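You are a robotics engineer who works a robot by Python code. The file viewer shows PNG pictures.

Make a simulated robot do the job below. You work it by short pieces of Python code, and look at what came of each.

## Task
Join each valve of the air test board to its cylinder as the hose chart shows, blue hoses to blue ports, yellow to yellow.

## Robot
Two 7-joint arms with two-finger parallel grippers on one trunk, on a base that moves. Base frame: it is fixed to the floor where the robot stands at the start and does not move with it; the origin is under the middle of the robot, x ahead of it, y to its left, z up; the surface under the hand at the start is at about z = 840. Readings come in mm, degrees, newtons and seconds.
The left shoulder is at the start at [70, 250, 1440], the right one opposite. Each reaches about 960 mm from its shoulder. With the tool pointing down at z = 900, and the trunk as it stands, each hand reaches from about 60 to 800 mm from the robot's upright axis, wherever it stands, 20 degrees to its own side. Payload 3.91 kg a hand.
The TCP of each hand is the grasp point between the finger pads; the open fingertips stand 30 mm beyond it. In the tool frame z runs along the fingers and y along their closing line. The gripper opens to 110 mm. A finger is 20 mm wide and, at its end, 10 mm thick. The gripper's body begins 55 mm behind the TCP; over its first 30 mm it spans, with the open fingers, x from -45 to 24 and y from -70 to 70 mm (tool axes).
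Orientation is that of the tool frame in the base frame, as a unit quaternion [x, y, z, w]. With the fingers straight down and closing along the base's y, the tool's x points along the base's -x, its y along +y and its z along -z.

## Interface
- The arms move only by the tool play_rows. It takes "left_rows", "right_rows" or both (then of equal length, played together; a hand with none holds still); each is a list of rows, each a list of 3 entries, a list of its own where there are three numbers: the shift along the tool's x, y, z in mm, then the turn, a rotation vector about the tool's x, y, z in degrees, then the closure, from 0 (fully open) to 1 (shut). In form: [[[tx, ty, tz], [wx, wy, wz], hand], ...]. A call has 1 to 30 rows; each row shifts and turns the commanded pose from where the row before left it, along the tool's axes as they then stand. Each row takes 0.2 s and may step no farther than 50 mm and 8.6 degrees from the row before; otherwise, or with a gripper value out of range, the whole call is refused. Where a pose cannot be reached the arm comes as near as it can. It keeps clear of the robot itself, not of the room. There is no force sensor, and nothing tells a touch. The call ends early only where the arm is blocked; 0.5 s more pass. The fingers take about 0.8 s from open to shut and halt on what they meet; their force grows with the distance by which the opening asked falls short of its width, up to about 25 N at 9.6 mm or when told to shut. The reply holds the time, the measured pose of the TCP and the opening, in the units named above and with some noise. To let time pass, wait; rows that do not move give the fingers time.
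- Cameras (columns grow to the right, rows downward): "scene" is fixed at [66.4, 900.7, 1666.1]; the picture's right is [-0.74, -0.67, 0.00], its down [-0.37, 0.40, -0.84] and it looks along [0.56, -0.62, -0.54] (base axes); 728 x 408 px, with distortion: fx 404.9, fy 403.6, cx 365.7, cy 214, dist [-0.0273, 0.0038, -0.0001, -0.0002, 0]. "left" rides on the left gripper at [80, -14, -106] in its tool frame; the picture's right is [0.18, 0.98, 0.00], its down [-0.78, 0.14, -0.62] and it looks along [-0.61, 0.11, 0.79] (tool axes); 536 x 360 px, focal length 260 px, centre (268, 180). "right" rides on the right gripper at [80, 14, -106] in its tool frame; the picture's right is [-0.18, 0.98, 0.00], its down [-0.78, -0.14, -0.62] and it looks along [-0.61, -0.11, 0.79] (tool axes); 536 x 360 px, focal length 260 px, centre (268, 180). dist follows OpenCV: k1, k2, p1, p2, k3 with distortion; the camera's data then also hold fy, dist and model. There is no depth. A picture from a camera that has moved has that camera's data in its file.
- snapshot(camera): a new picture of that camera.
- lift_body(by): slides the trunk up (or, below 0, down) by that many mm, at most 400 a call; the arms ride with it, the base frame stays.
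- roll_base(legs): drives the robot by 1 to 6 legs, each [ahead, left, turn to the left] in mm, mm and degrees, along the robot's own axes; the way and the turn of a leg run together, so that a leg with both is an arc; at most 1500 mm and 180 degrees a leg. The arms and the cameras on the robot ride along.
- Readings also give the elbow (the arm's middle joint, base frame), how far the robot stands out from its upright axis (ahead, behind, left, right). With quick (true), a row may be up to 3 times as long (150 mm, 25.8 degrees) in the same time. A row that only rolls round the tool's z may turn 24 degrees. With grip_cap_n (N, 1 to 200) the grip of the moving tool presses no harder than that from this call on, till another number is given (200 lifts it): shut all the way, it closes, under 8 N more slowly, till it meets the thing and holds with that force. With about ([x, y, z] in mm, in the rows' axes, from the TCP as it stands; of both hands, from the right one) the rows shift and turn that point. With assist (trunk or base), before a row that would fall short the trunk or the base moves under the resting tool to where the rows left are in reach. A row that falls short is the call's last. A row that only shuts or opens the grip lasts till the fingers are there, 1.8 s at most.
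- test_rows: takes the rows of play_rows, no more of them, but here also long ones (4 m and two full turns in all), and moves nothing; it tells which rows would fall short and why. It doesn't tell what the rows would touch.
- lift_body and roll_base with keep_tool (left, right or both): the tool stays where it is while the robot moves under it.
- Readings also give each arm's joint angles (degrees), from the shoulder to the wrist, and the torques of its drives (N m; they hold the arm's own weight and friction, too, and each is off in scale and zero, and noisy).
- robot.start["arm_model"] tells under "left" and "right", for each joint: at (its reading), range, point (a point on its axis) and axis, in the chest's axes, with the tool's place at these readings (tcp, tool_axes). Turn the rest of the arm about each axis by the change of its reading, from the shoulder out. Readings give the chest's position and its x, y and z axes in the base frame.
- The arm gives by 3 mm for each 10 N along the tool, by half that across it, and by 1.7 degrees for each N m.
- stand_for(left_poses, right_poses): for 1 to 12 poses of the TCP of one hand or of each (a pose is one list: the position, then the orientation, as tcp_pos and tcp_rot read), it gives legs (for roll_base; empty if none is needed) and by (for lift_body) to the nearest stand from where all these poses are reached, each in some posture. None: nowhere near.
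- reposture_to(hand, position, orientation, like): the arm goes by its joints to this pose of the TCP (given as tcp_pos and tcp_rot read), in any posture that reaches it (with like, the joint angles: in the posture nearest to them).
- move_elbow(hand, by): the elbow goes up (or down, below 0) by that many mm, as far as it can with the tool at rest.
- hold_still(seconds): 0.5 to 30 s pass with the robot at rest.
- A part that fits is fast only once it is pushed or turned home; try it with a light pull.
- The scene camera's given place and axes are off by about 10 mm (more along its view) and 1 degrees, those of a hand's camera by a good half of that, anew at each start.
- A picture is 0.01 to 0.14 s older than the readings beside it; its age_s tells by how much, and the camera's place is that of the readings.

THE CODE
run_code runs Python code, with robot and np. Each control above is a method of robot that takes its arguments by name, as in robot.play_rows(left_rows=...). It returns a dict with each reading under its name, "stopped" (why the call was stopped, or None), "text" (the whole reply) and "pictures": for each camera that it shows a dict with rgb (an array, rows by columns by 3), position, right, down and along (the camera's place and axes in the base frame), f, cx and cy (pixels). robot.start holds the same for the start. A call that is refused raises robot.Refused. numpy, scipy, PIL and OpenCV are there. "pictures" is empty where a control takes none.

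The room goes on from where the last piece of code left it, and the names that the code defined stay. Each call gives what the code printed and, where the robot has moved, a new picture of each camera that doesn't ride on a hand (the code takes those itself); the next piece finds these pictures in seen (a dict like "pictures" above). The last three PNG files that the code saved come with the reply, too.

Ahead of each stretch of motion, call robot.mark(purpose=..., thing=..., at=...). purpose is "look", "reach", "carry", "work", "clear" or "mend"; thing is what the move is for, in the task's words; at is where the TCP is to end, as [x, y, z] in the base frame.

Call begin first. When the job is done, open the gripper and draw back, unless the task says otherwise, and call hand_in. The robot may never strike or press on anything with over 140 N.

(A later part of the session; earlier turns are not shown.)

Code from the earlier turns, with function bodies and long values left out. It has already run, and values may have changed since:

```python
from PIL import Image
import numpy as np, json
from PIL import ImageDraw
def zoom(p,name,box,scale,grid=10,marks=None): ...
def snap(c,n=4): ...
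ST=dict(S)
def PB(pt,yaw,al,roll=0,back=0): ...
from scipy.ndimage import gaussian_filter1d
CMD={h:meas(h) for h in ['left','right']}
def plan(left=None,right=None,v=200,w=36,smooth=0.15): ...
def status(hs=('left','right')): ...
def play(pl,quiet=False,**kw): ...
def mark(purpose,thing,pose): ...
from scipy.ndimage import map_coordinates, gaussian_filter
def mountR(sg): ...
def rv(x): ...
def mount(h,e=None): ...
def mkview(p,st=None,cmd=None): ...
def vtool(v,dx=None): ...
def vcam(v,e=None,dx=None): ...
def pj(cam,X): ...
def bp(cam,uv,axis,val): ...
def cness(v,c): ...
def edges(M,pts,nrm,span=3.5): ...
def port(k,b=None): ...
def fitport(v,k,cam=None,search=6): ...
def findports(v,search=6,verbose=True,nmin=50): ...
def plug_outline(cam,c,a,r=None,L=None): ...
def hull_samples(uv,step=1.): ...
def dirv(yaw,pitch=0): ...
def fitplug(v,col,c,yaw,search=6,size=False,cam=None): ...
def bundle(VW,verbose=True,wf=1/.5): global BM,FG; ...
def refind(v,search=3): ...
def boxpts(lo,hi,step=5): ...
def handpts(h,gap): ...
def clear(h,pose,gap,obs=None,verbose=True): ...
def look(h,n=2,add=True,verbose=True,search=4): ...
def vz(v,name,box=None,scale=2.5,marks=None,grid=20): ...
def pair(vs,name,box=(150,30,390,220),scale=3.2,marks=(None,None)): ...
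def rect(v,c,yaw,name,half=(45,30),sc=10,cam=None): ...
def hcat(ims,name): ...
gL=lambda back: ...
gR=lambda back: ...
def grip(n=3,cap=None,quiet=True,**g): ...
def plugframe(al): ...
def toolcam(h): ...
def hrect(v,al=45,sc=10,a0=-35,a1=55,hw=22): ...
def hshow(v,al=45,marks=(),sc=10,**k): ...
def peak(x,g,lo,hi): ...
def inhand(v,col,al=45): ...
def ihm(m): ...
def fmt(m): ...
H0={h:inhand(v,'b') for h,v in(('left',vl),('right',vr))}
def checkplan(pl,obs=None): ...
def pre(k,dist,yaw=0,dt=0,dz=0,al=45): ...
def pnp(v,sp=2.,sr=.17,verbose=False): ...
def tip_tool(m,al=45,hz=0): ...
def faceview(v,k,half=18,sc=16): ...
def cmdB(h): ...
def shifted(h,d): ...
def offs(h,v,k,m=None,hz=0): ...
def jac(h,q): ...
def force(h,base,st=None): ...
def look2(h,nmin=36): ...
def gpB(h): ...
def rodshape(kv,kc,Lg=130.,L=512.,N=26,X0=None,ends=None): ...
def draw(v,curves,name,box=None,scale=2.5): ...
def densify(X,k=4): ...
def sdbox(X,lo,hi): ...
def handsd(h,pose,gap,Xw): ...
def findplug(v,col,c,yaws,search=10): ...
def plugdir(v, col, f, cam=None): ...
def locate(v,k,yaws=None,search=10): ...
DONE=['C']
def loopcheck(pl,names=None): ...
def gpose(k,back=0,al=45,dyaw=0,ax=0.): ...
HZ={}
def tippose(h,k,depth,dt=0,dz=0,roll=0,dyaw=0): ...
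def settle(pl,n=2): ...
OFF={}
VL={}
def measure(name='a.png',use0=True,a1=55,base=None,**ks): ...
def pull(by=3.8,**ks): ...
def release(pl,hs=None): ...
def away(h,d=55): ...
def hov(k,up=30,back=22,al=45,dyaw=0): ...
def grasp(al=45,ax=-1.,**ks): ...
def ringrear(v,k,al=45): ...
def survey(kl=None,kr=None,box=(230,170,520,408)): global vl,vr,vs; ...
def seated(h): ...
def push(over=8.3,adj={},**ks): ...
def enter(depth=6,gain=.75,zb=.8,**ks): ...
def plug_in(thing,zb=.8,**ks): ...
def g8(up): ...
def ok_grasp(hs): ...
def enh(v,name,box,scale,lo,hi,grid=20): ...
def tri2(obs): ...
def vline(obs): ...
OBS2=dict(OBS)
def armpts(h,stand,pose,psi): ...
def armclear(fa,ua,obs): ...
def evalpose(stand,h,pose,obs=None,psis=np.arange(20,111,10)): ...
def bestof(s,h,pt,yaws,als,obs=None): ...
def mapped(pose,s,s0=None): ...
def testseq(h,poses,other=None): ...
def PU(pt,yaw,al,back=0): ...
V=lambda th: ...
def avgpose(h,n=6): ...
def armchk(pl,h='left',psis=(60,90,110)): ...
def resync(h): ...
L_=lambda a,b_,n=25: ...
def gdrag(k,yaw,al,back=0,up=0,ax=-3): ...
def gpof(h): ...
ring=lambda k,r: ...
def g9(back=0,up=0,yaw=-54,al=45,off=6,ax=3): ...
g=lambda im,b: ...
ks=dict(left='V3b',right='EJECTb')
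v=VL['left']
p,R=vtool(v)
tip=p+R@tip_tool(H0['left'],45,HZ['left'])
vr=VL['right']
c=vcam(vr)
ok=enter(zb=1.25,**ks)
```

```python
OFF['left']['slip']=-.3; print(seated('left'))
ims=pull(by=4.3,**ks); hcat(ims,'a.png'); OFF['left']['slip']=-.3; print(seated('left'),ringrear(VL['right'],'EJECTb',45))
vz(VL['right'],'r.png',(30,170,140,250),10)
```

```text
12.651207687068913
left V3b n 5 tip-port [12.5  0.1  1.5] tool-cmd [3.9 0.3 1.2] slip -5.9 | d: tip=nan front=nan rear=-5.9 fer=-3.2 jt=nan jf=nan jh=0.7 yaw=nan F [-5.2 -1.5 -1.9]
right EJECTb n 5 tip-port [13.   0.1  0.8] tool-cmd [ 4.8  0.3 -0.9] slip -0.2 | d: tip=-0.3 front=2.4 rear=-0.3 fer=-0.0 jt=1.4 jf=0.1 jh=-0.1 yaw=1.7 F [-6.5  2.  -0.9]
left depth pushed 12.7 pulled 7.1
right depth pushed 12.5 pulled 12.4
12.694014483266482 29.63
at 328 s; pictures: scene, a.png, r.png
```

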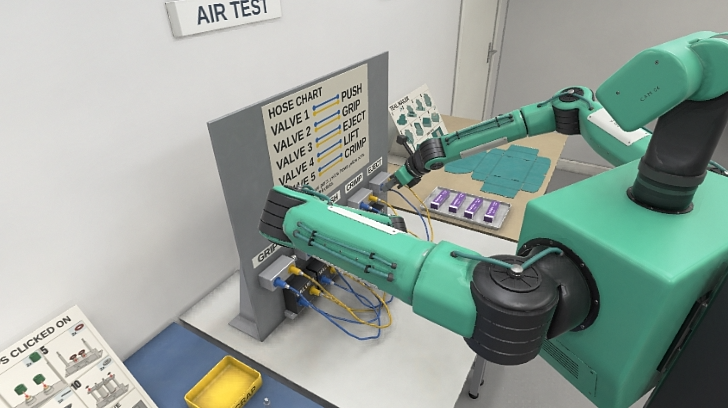

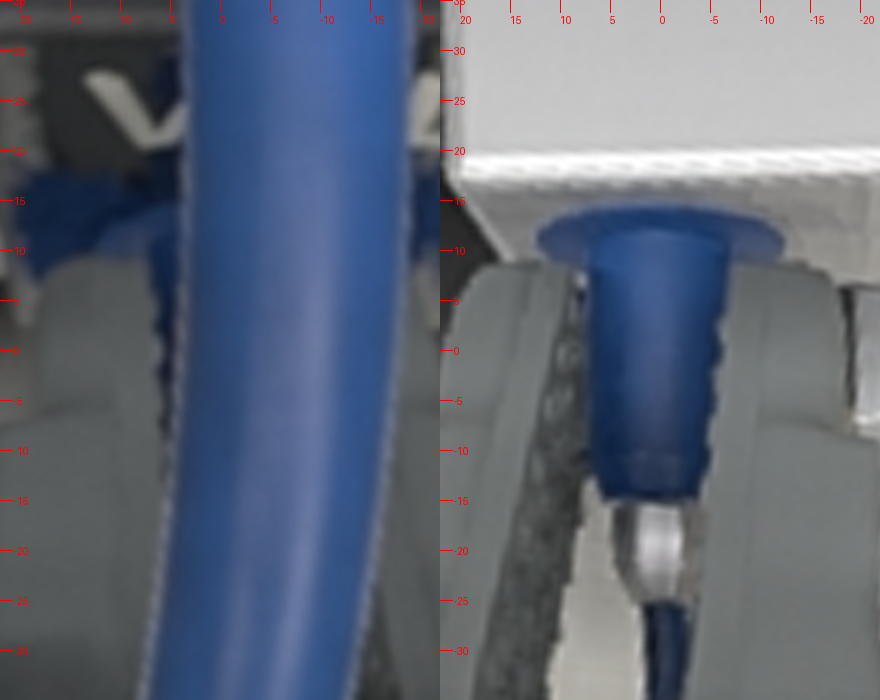

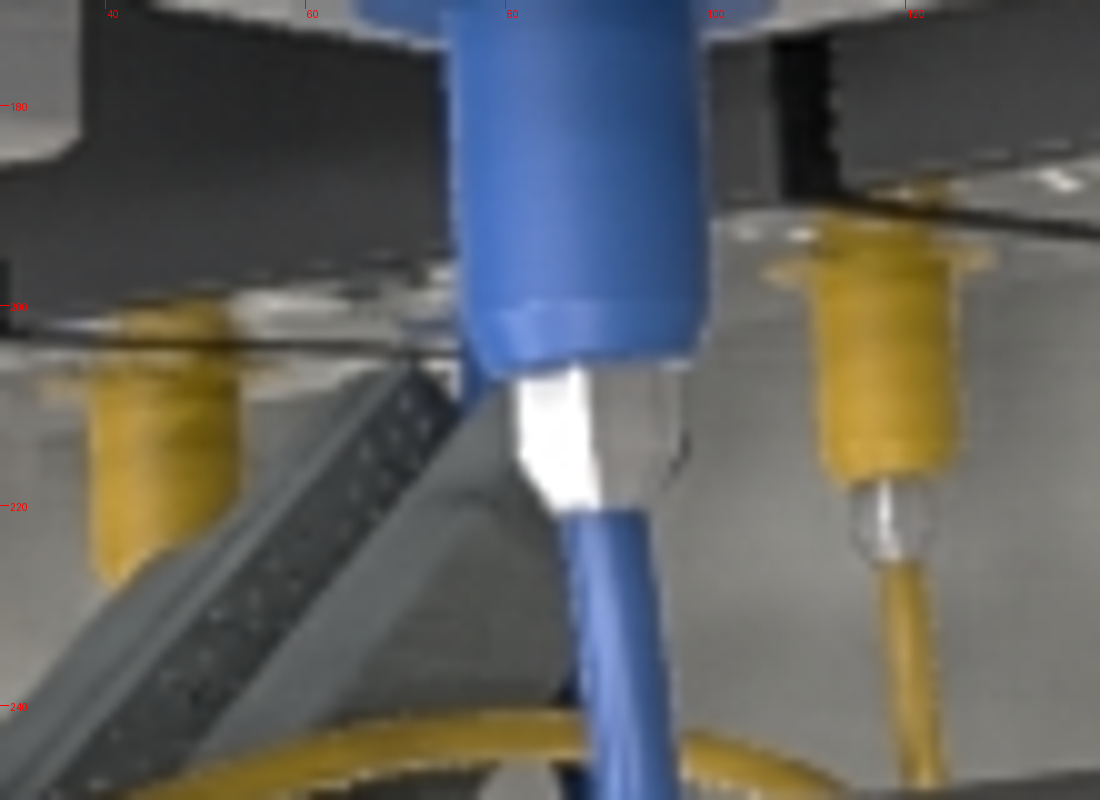

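```python
if 'E' not in DONE: DONE.append('E')
FL=PB([615,175,1125],0,40); FR=PB([615,-165,1130],0,40)
Lw=[(away('left',60),30,110),(PB([665,99,1030],0,45),30,160),(FL,40,180)]
Rw=[(away('right',55),30,110),(PB([680,-152,1095],0,44),30,110),(FR,40,110)]
pl=settle(release(plan(left=Lw,right=Rw,v=200,w=38)),1)
r=checkplan(pl,OBS2); armchk(pl)
if 'every row' in r['text']:
    mark('clear','blue hose on valve 3 and EJECT',FL); play(pl)
    vl=mkview(snap('left',4),ST,CMD['left']); vr=mkview(snap('right',4),ST,CMD['right']); vs=mkview(snap('scene',4))
    vz(vl,'l.png',(0,0,536,250),2.9); vz(vr,'r.png',(0,0,536,250),2.9); vz(vs,'s.png',(230,150,480,360),5)
```

```text
left clear ((7.6, 'finger', 'valves'), 0)
right clear ((9.0, 'finger', 'EJECT'), 0)
hands apart 141 0
16 rows: every row is in reach
arm [(38, 'post'), (75, 'board'), (72, 'board')]
left t=332.9 gp [ 615.  175. 1125.] err [-2.3  1.2  3.3] [-0.1  0.2 -0.3] gap 39.4 q [ 115   31 -115  137   60 -102  -46]
right t=332.9 gp [ 615. -165. 1130.] err [-1.5  2.5  0.6] [ 0.2 -0.3 -0.1] gap 39.5 q [ 111   43 -116  113   55  -38 -118]
at 333 s; pictures: scene, l.png, r.png, s.png
```

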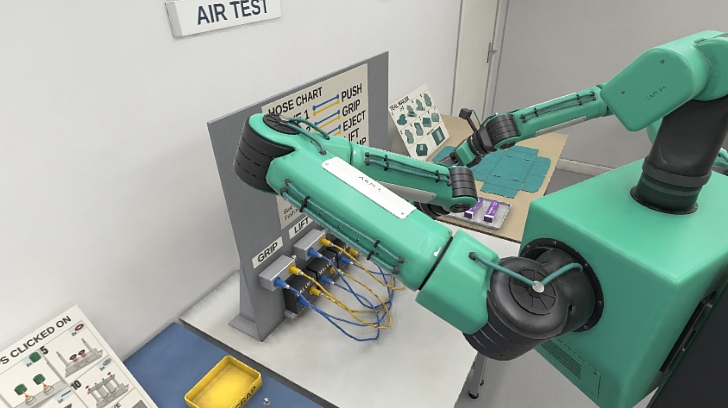

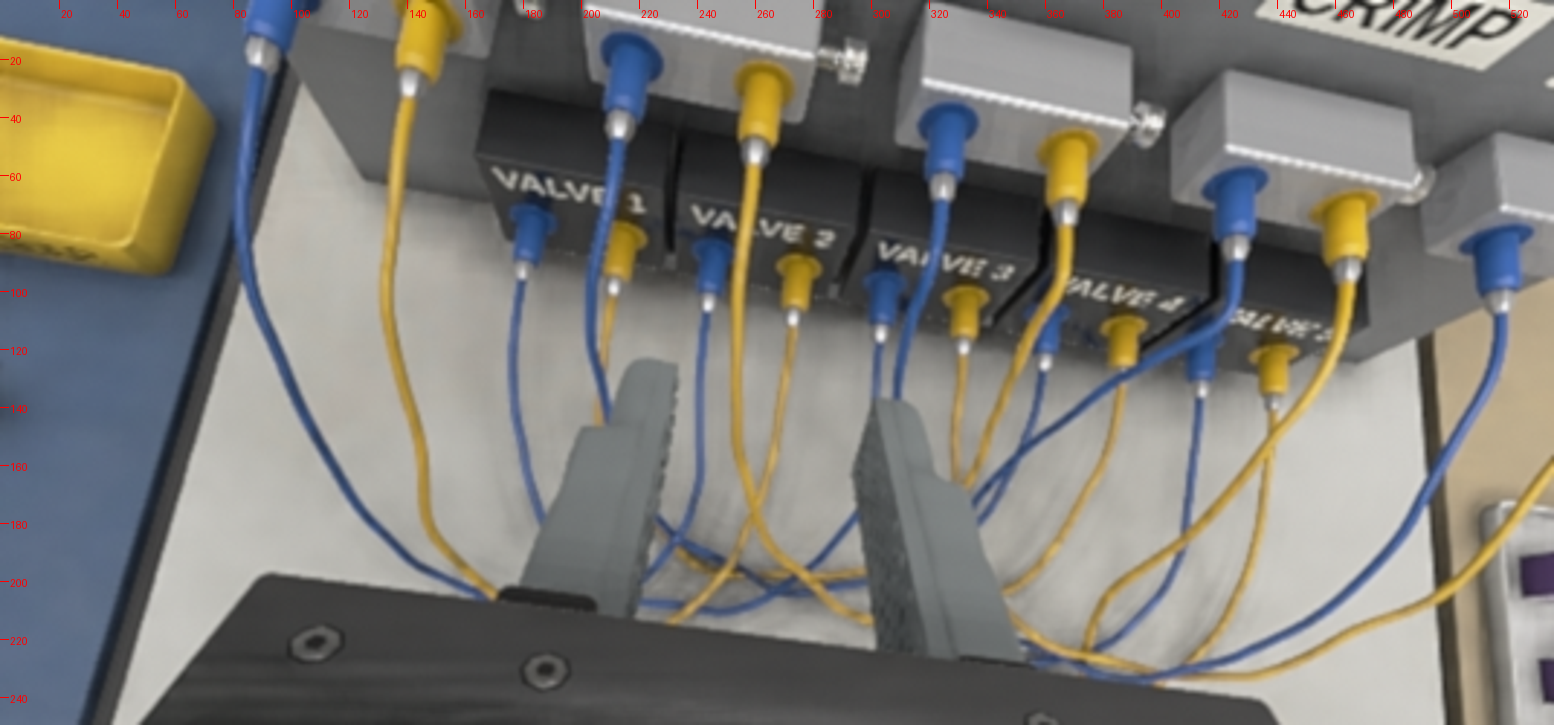

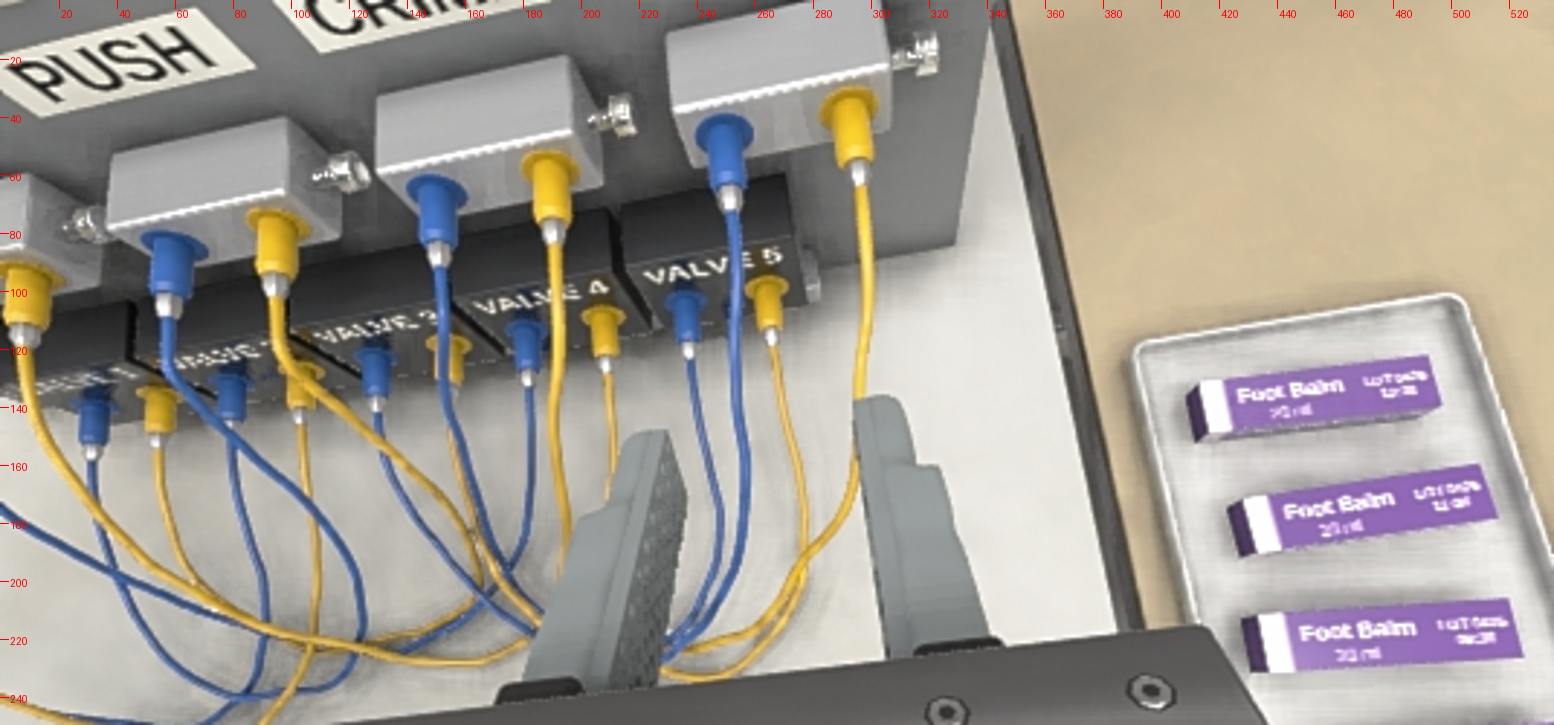

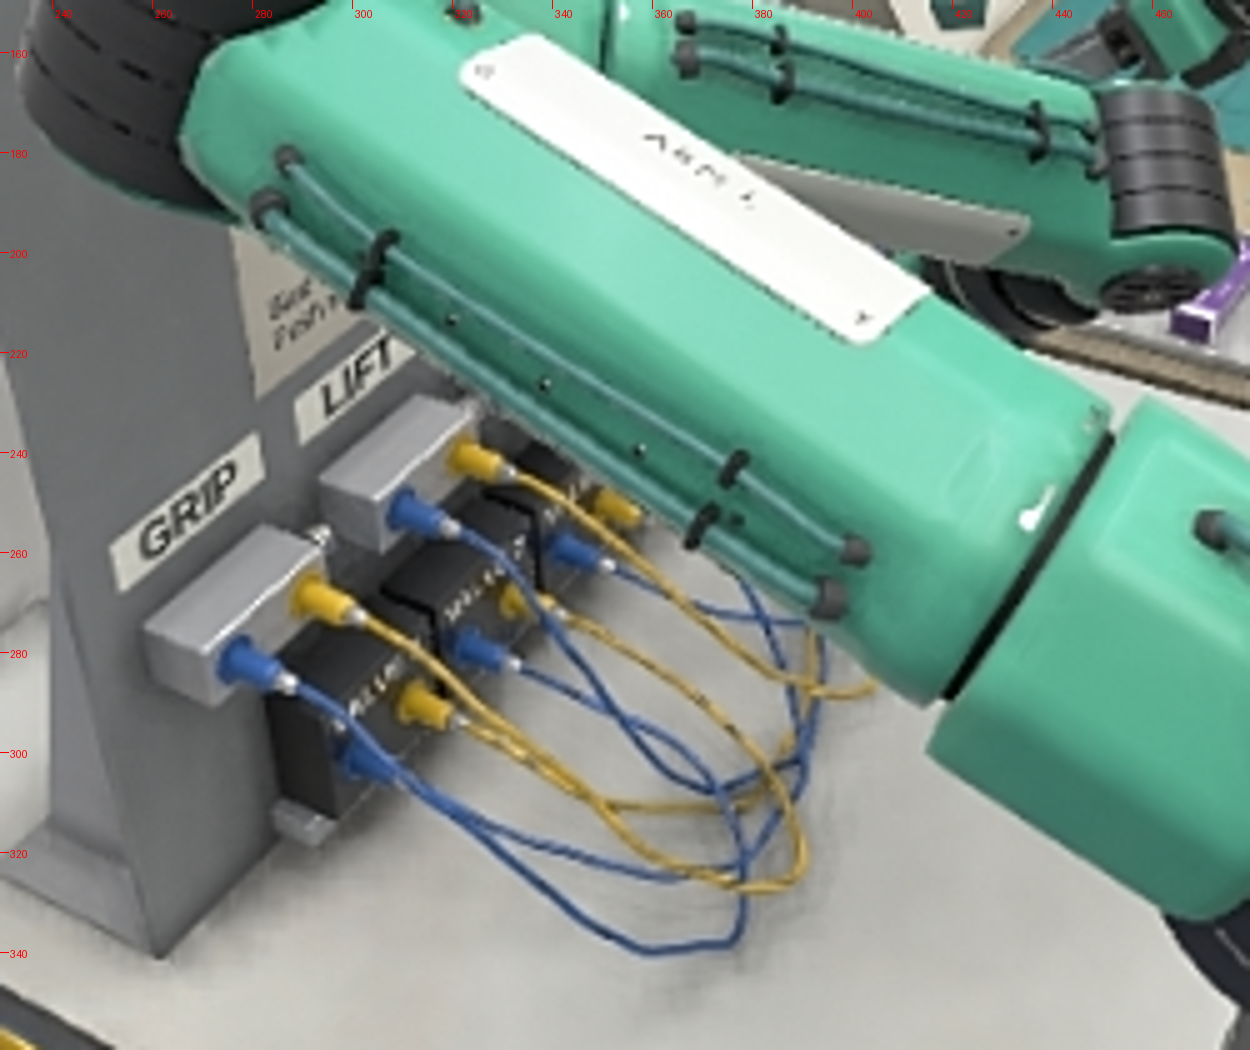

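```python
for v in(vl,vr): findports(v,search=6,verbose=False,nmin=30); pnp(v,sp=3,sr=.3); print(list(v['ports']))
tiles=[];A_=np.arange(8,-48,-.2); J_=np.arange(15,-15,-.2); out={}
order=['GRIPb','GRIPy','LIFTb','LIFTy','PUSHb','PUSHy','CRIMPb','CRIMPy','EJECTb','EJECTy']+[f'V{i}{c}' for i in range(1,6) for c in'by']
use={k:(vl if k[:2] in('GR','LI','V1','V2','V3') else vr) for k in order}; use['GRIPb']=vs; use['GRIPy']=vs
for k in order:
    v=use[k]; c=vcam(v); p=port(k); w=p-c[0]; u=np.cross(w,[1,0,0]); u/=np.linalg.norm(u); u*=np.sign(u[1])
    X=p+A_[:,None,None]*np.array([1,0,0])+J_[None,:,None]*u; uv=pj(c,X)
    im=np.stack([map_coordinates(v['rgb'][...,i],[uv[...,1],uv[...,0]],order=3,mode='nearest') for i in range(3)],-1)
    M=cness(dict(rgb=im),k[-1])[:,np.abs(J_)<1.5].mean(1); g=gaussian_filter1d(M,4,order=1); sel=(A_<-16)&(A_>-32); rear=A_[sel][np.argmin(g[sel])]; out[k]=round(float(rear),1)
    t=Image.fromarray(im.clip(0,255).astype('uint8')); d=ImageDraw.Draw(t); d.text((2,2),k,fill='red')
    for a in(0,-26): y=(8-a)*5; d.line([0,y,14,y],fill='red'); d.line([136,y,150,y],fill='red')
    tiles.append(np.asarray(t))
print(out)
Image.fromarray(np.concatenate([np.concatenate(tiles[:10],1),np.concatenate(tiles[10:],1)],0)).save('t.png')
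s0v=np.asarray(robot.start['pictures']['scene']['rgb'],float); zoom(dict(rgb=s0v),'c.png',(250,55,400,240),5,20,None)
```

```text
['V1b', 'V2b', 'V2y', 'V3y', 'V4y', 'V5y', 'LIFTb', 'PUSHb', 'CRIMPb', 'CRIMPy', 'EJECTb']
['V1b', 'V1y', 'V3b', 'V3y', 'V4b', 'V4y', 'V5b', 'V5y', 'PUSHb', 'PUSHy', 'CRIMPb', 'CRIMPy', 'EJECTb', 'EJECTy']
{'GRIPb': -23.8, 'GRIPy': -24.2, 'LIFTb': -23.4, 'LIFTy': -23.0, 'PUSHb': -23.8, 'PUSHy': -23.6, 'CRIMPb': -23.4, 'CRIMPy': -23.0, 'EJECTb': -23.2, 'EJECTy': -23.0, 'V1b': -24.8, 'V1y': -24.8, 'V2b': -24.6, 'V2y': -24.2, 'V3b': -24.8, 'V3y': -23.8, 'V4b': -25.0, 'V4y': -24.4, 'V5b': -24.2, 'V5y': -24.4}
at 333 s; pictures: t.png, c.png
```

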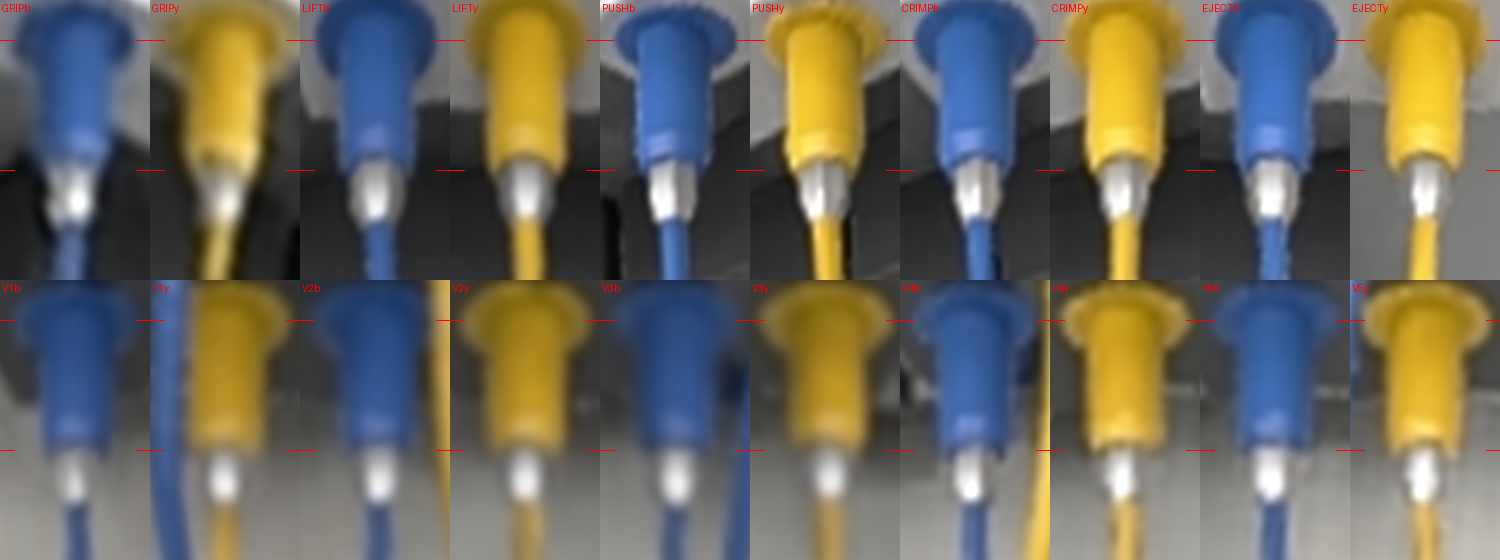

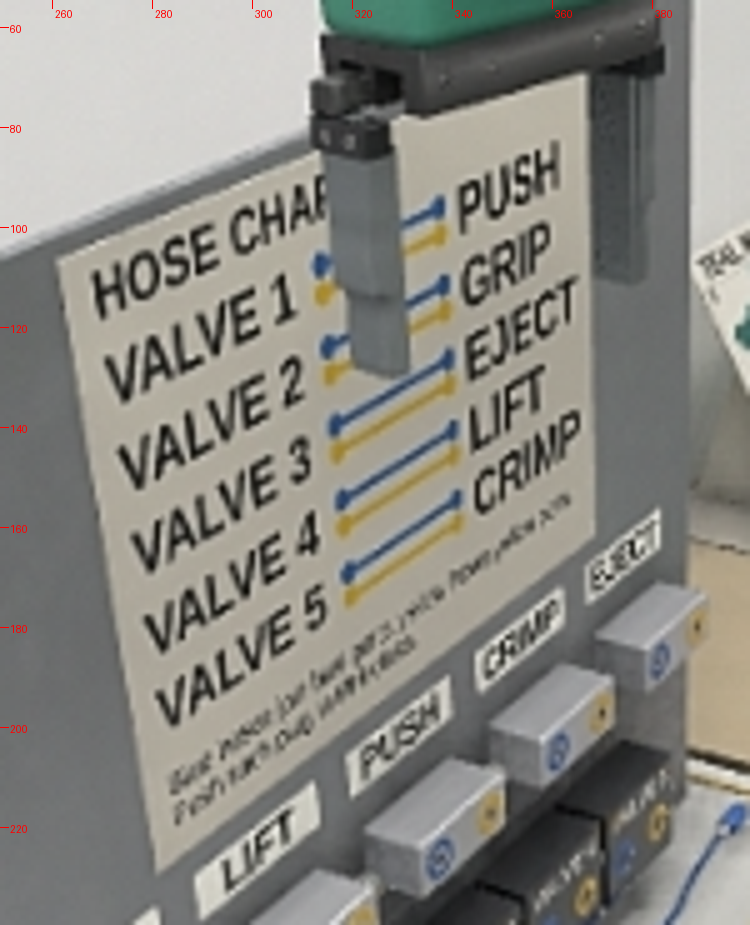

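Request:
hand_in()

```text
Handed in.
```

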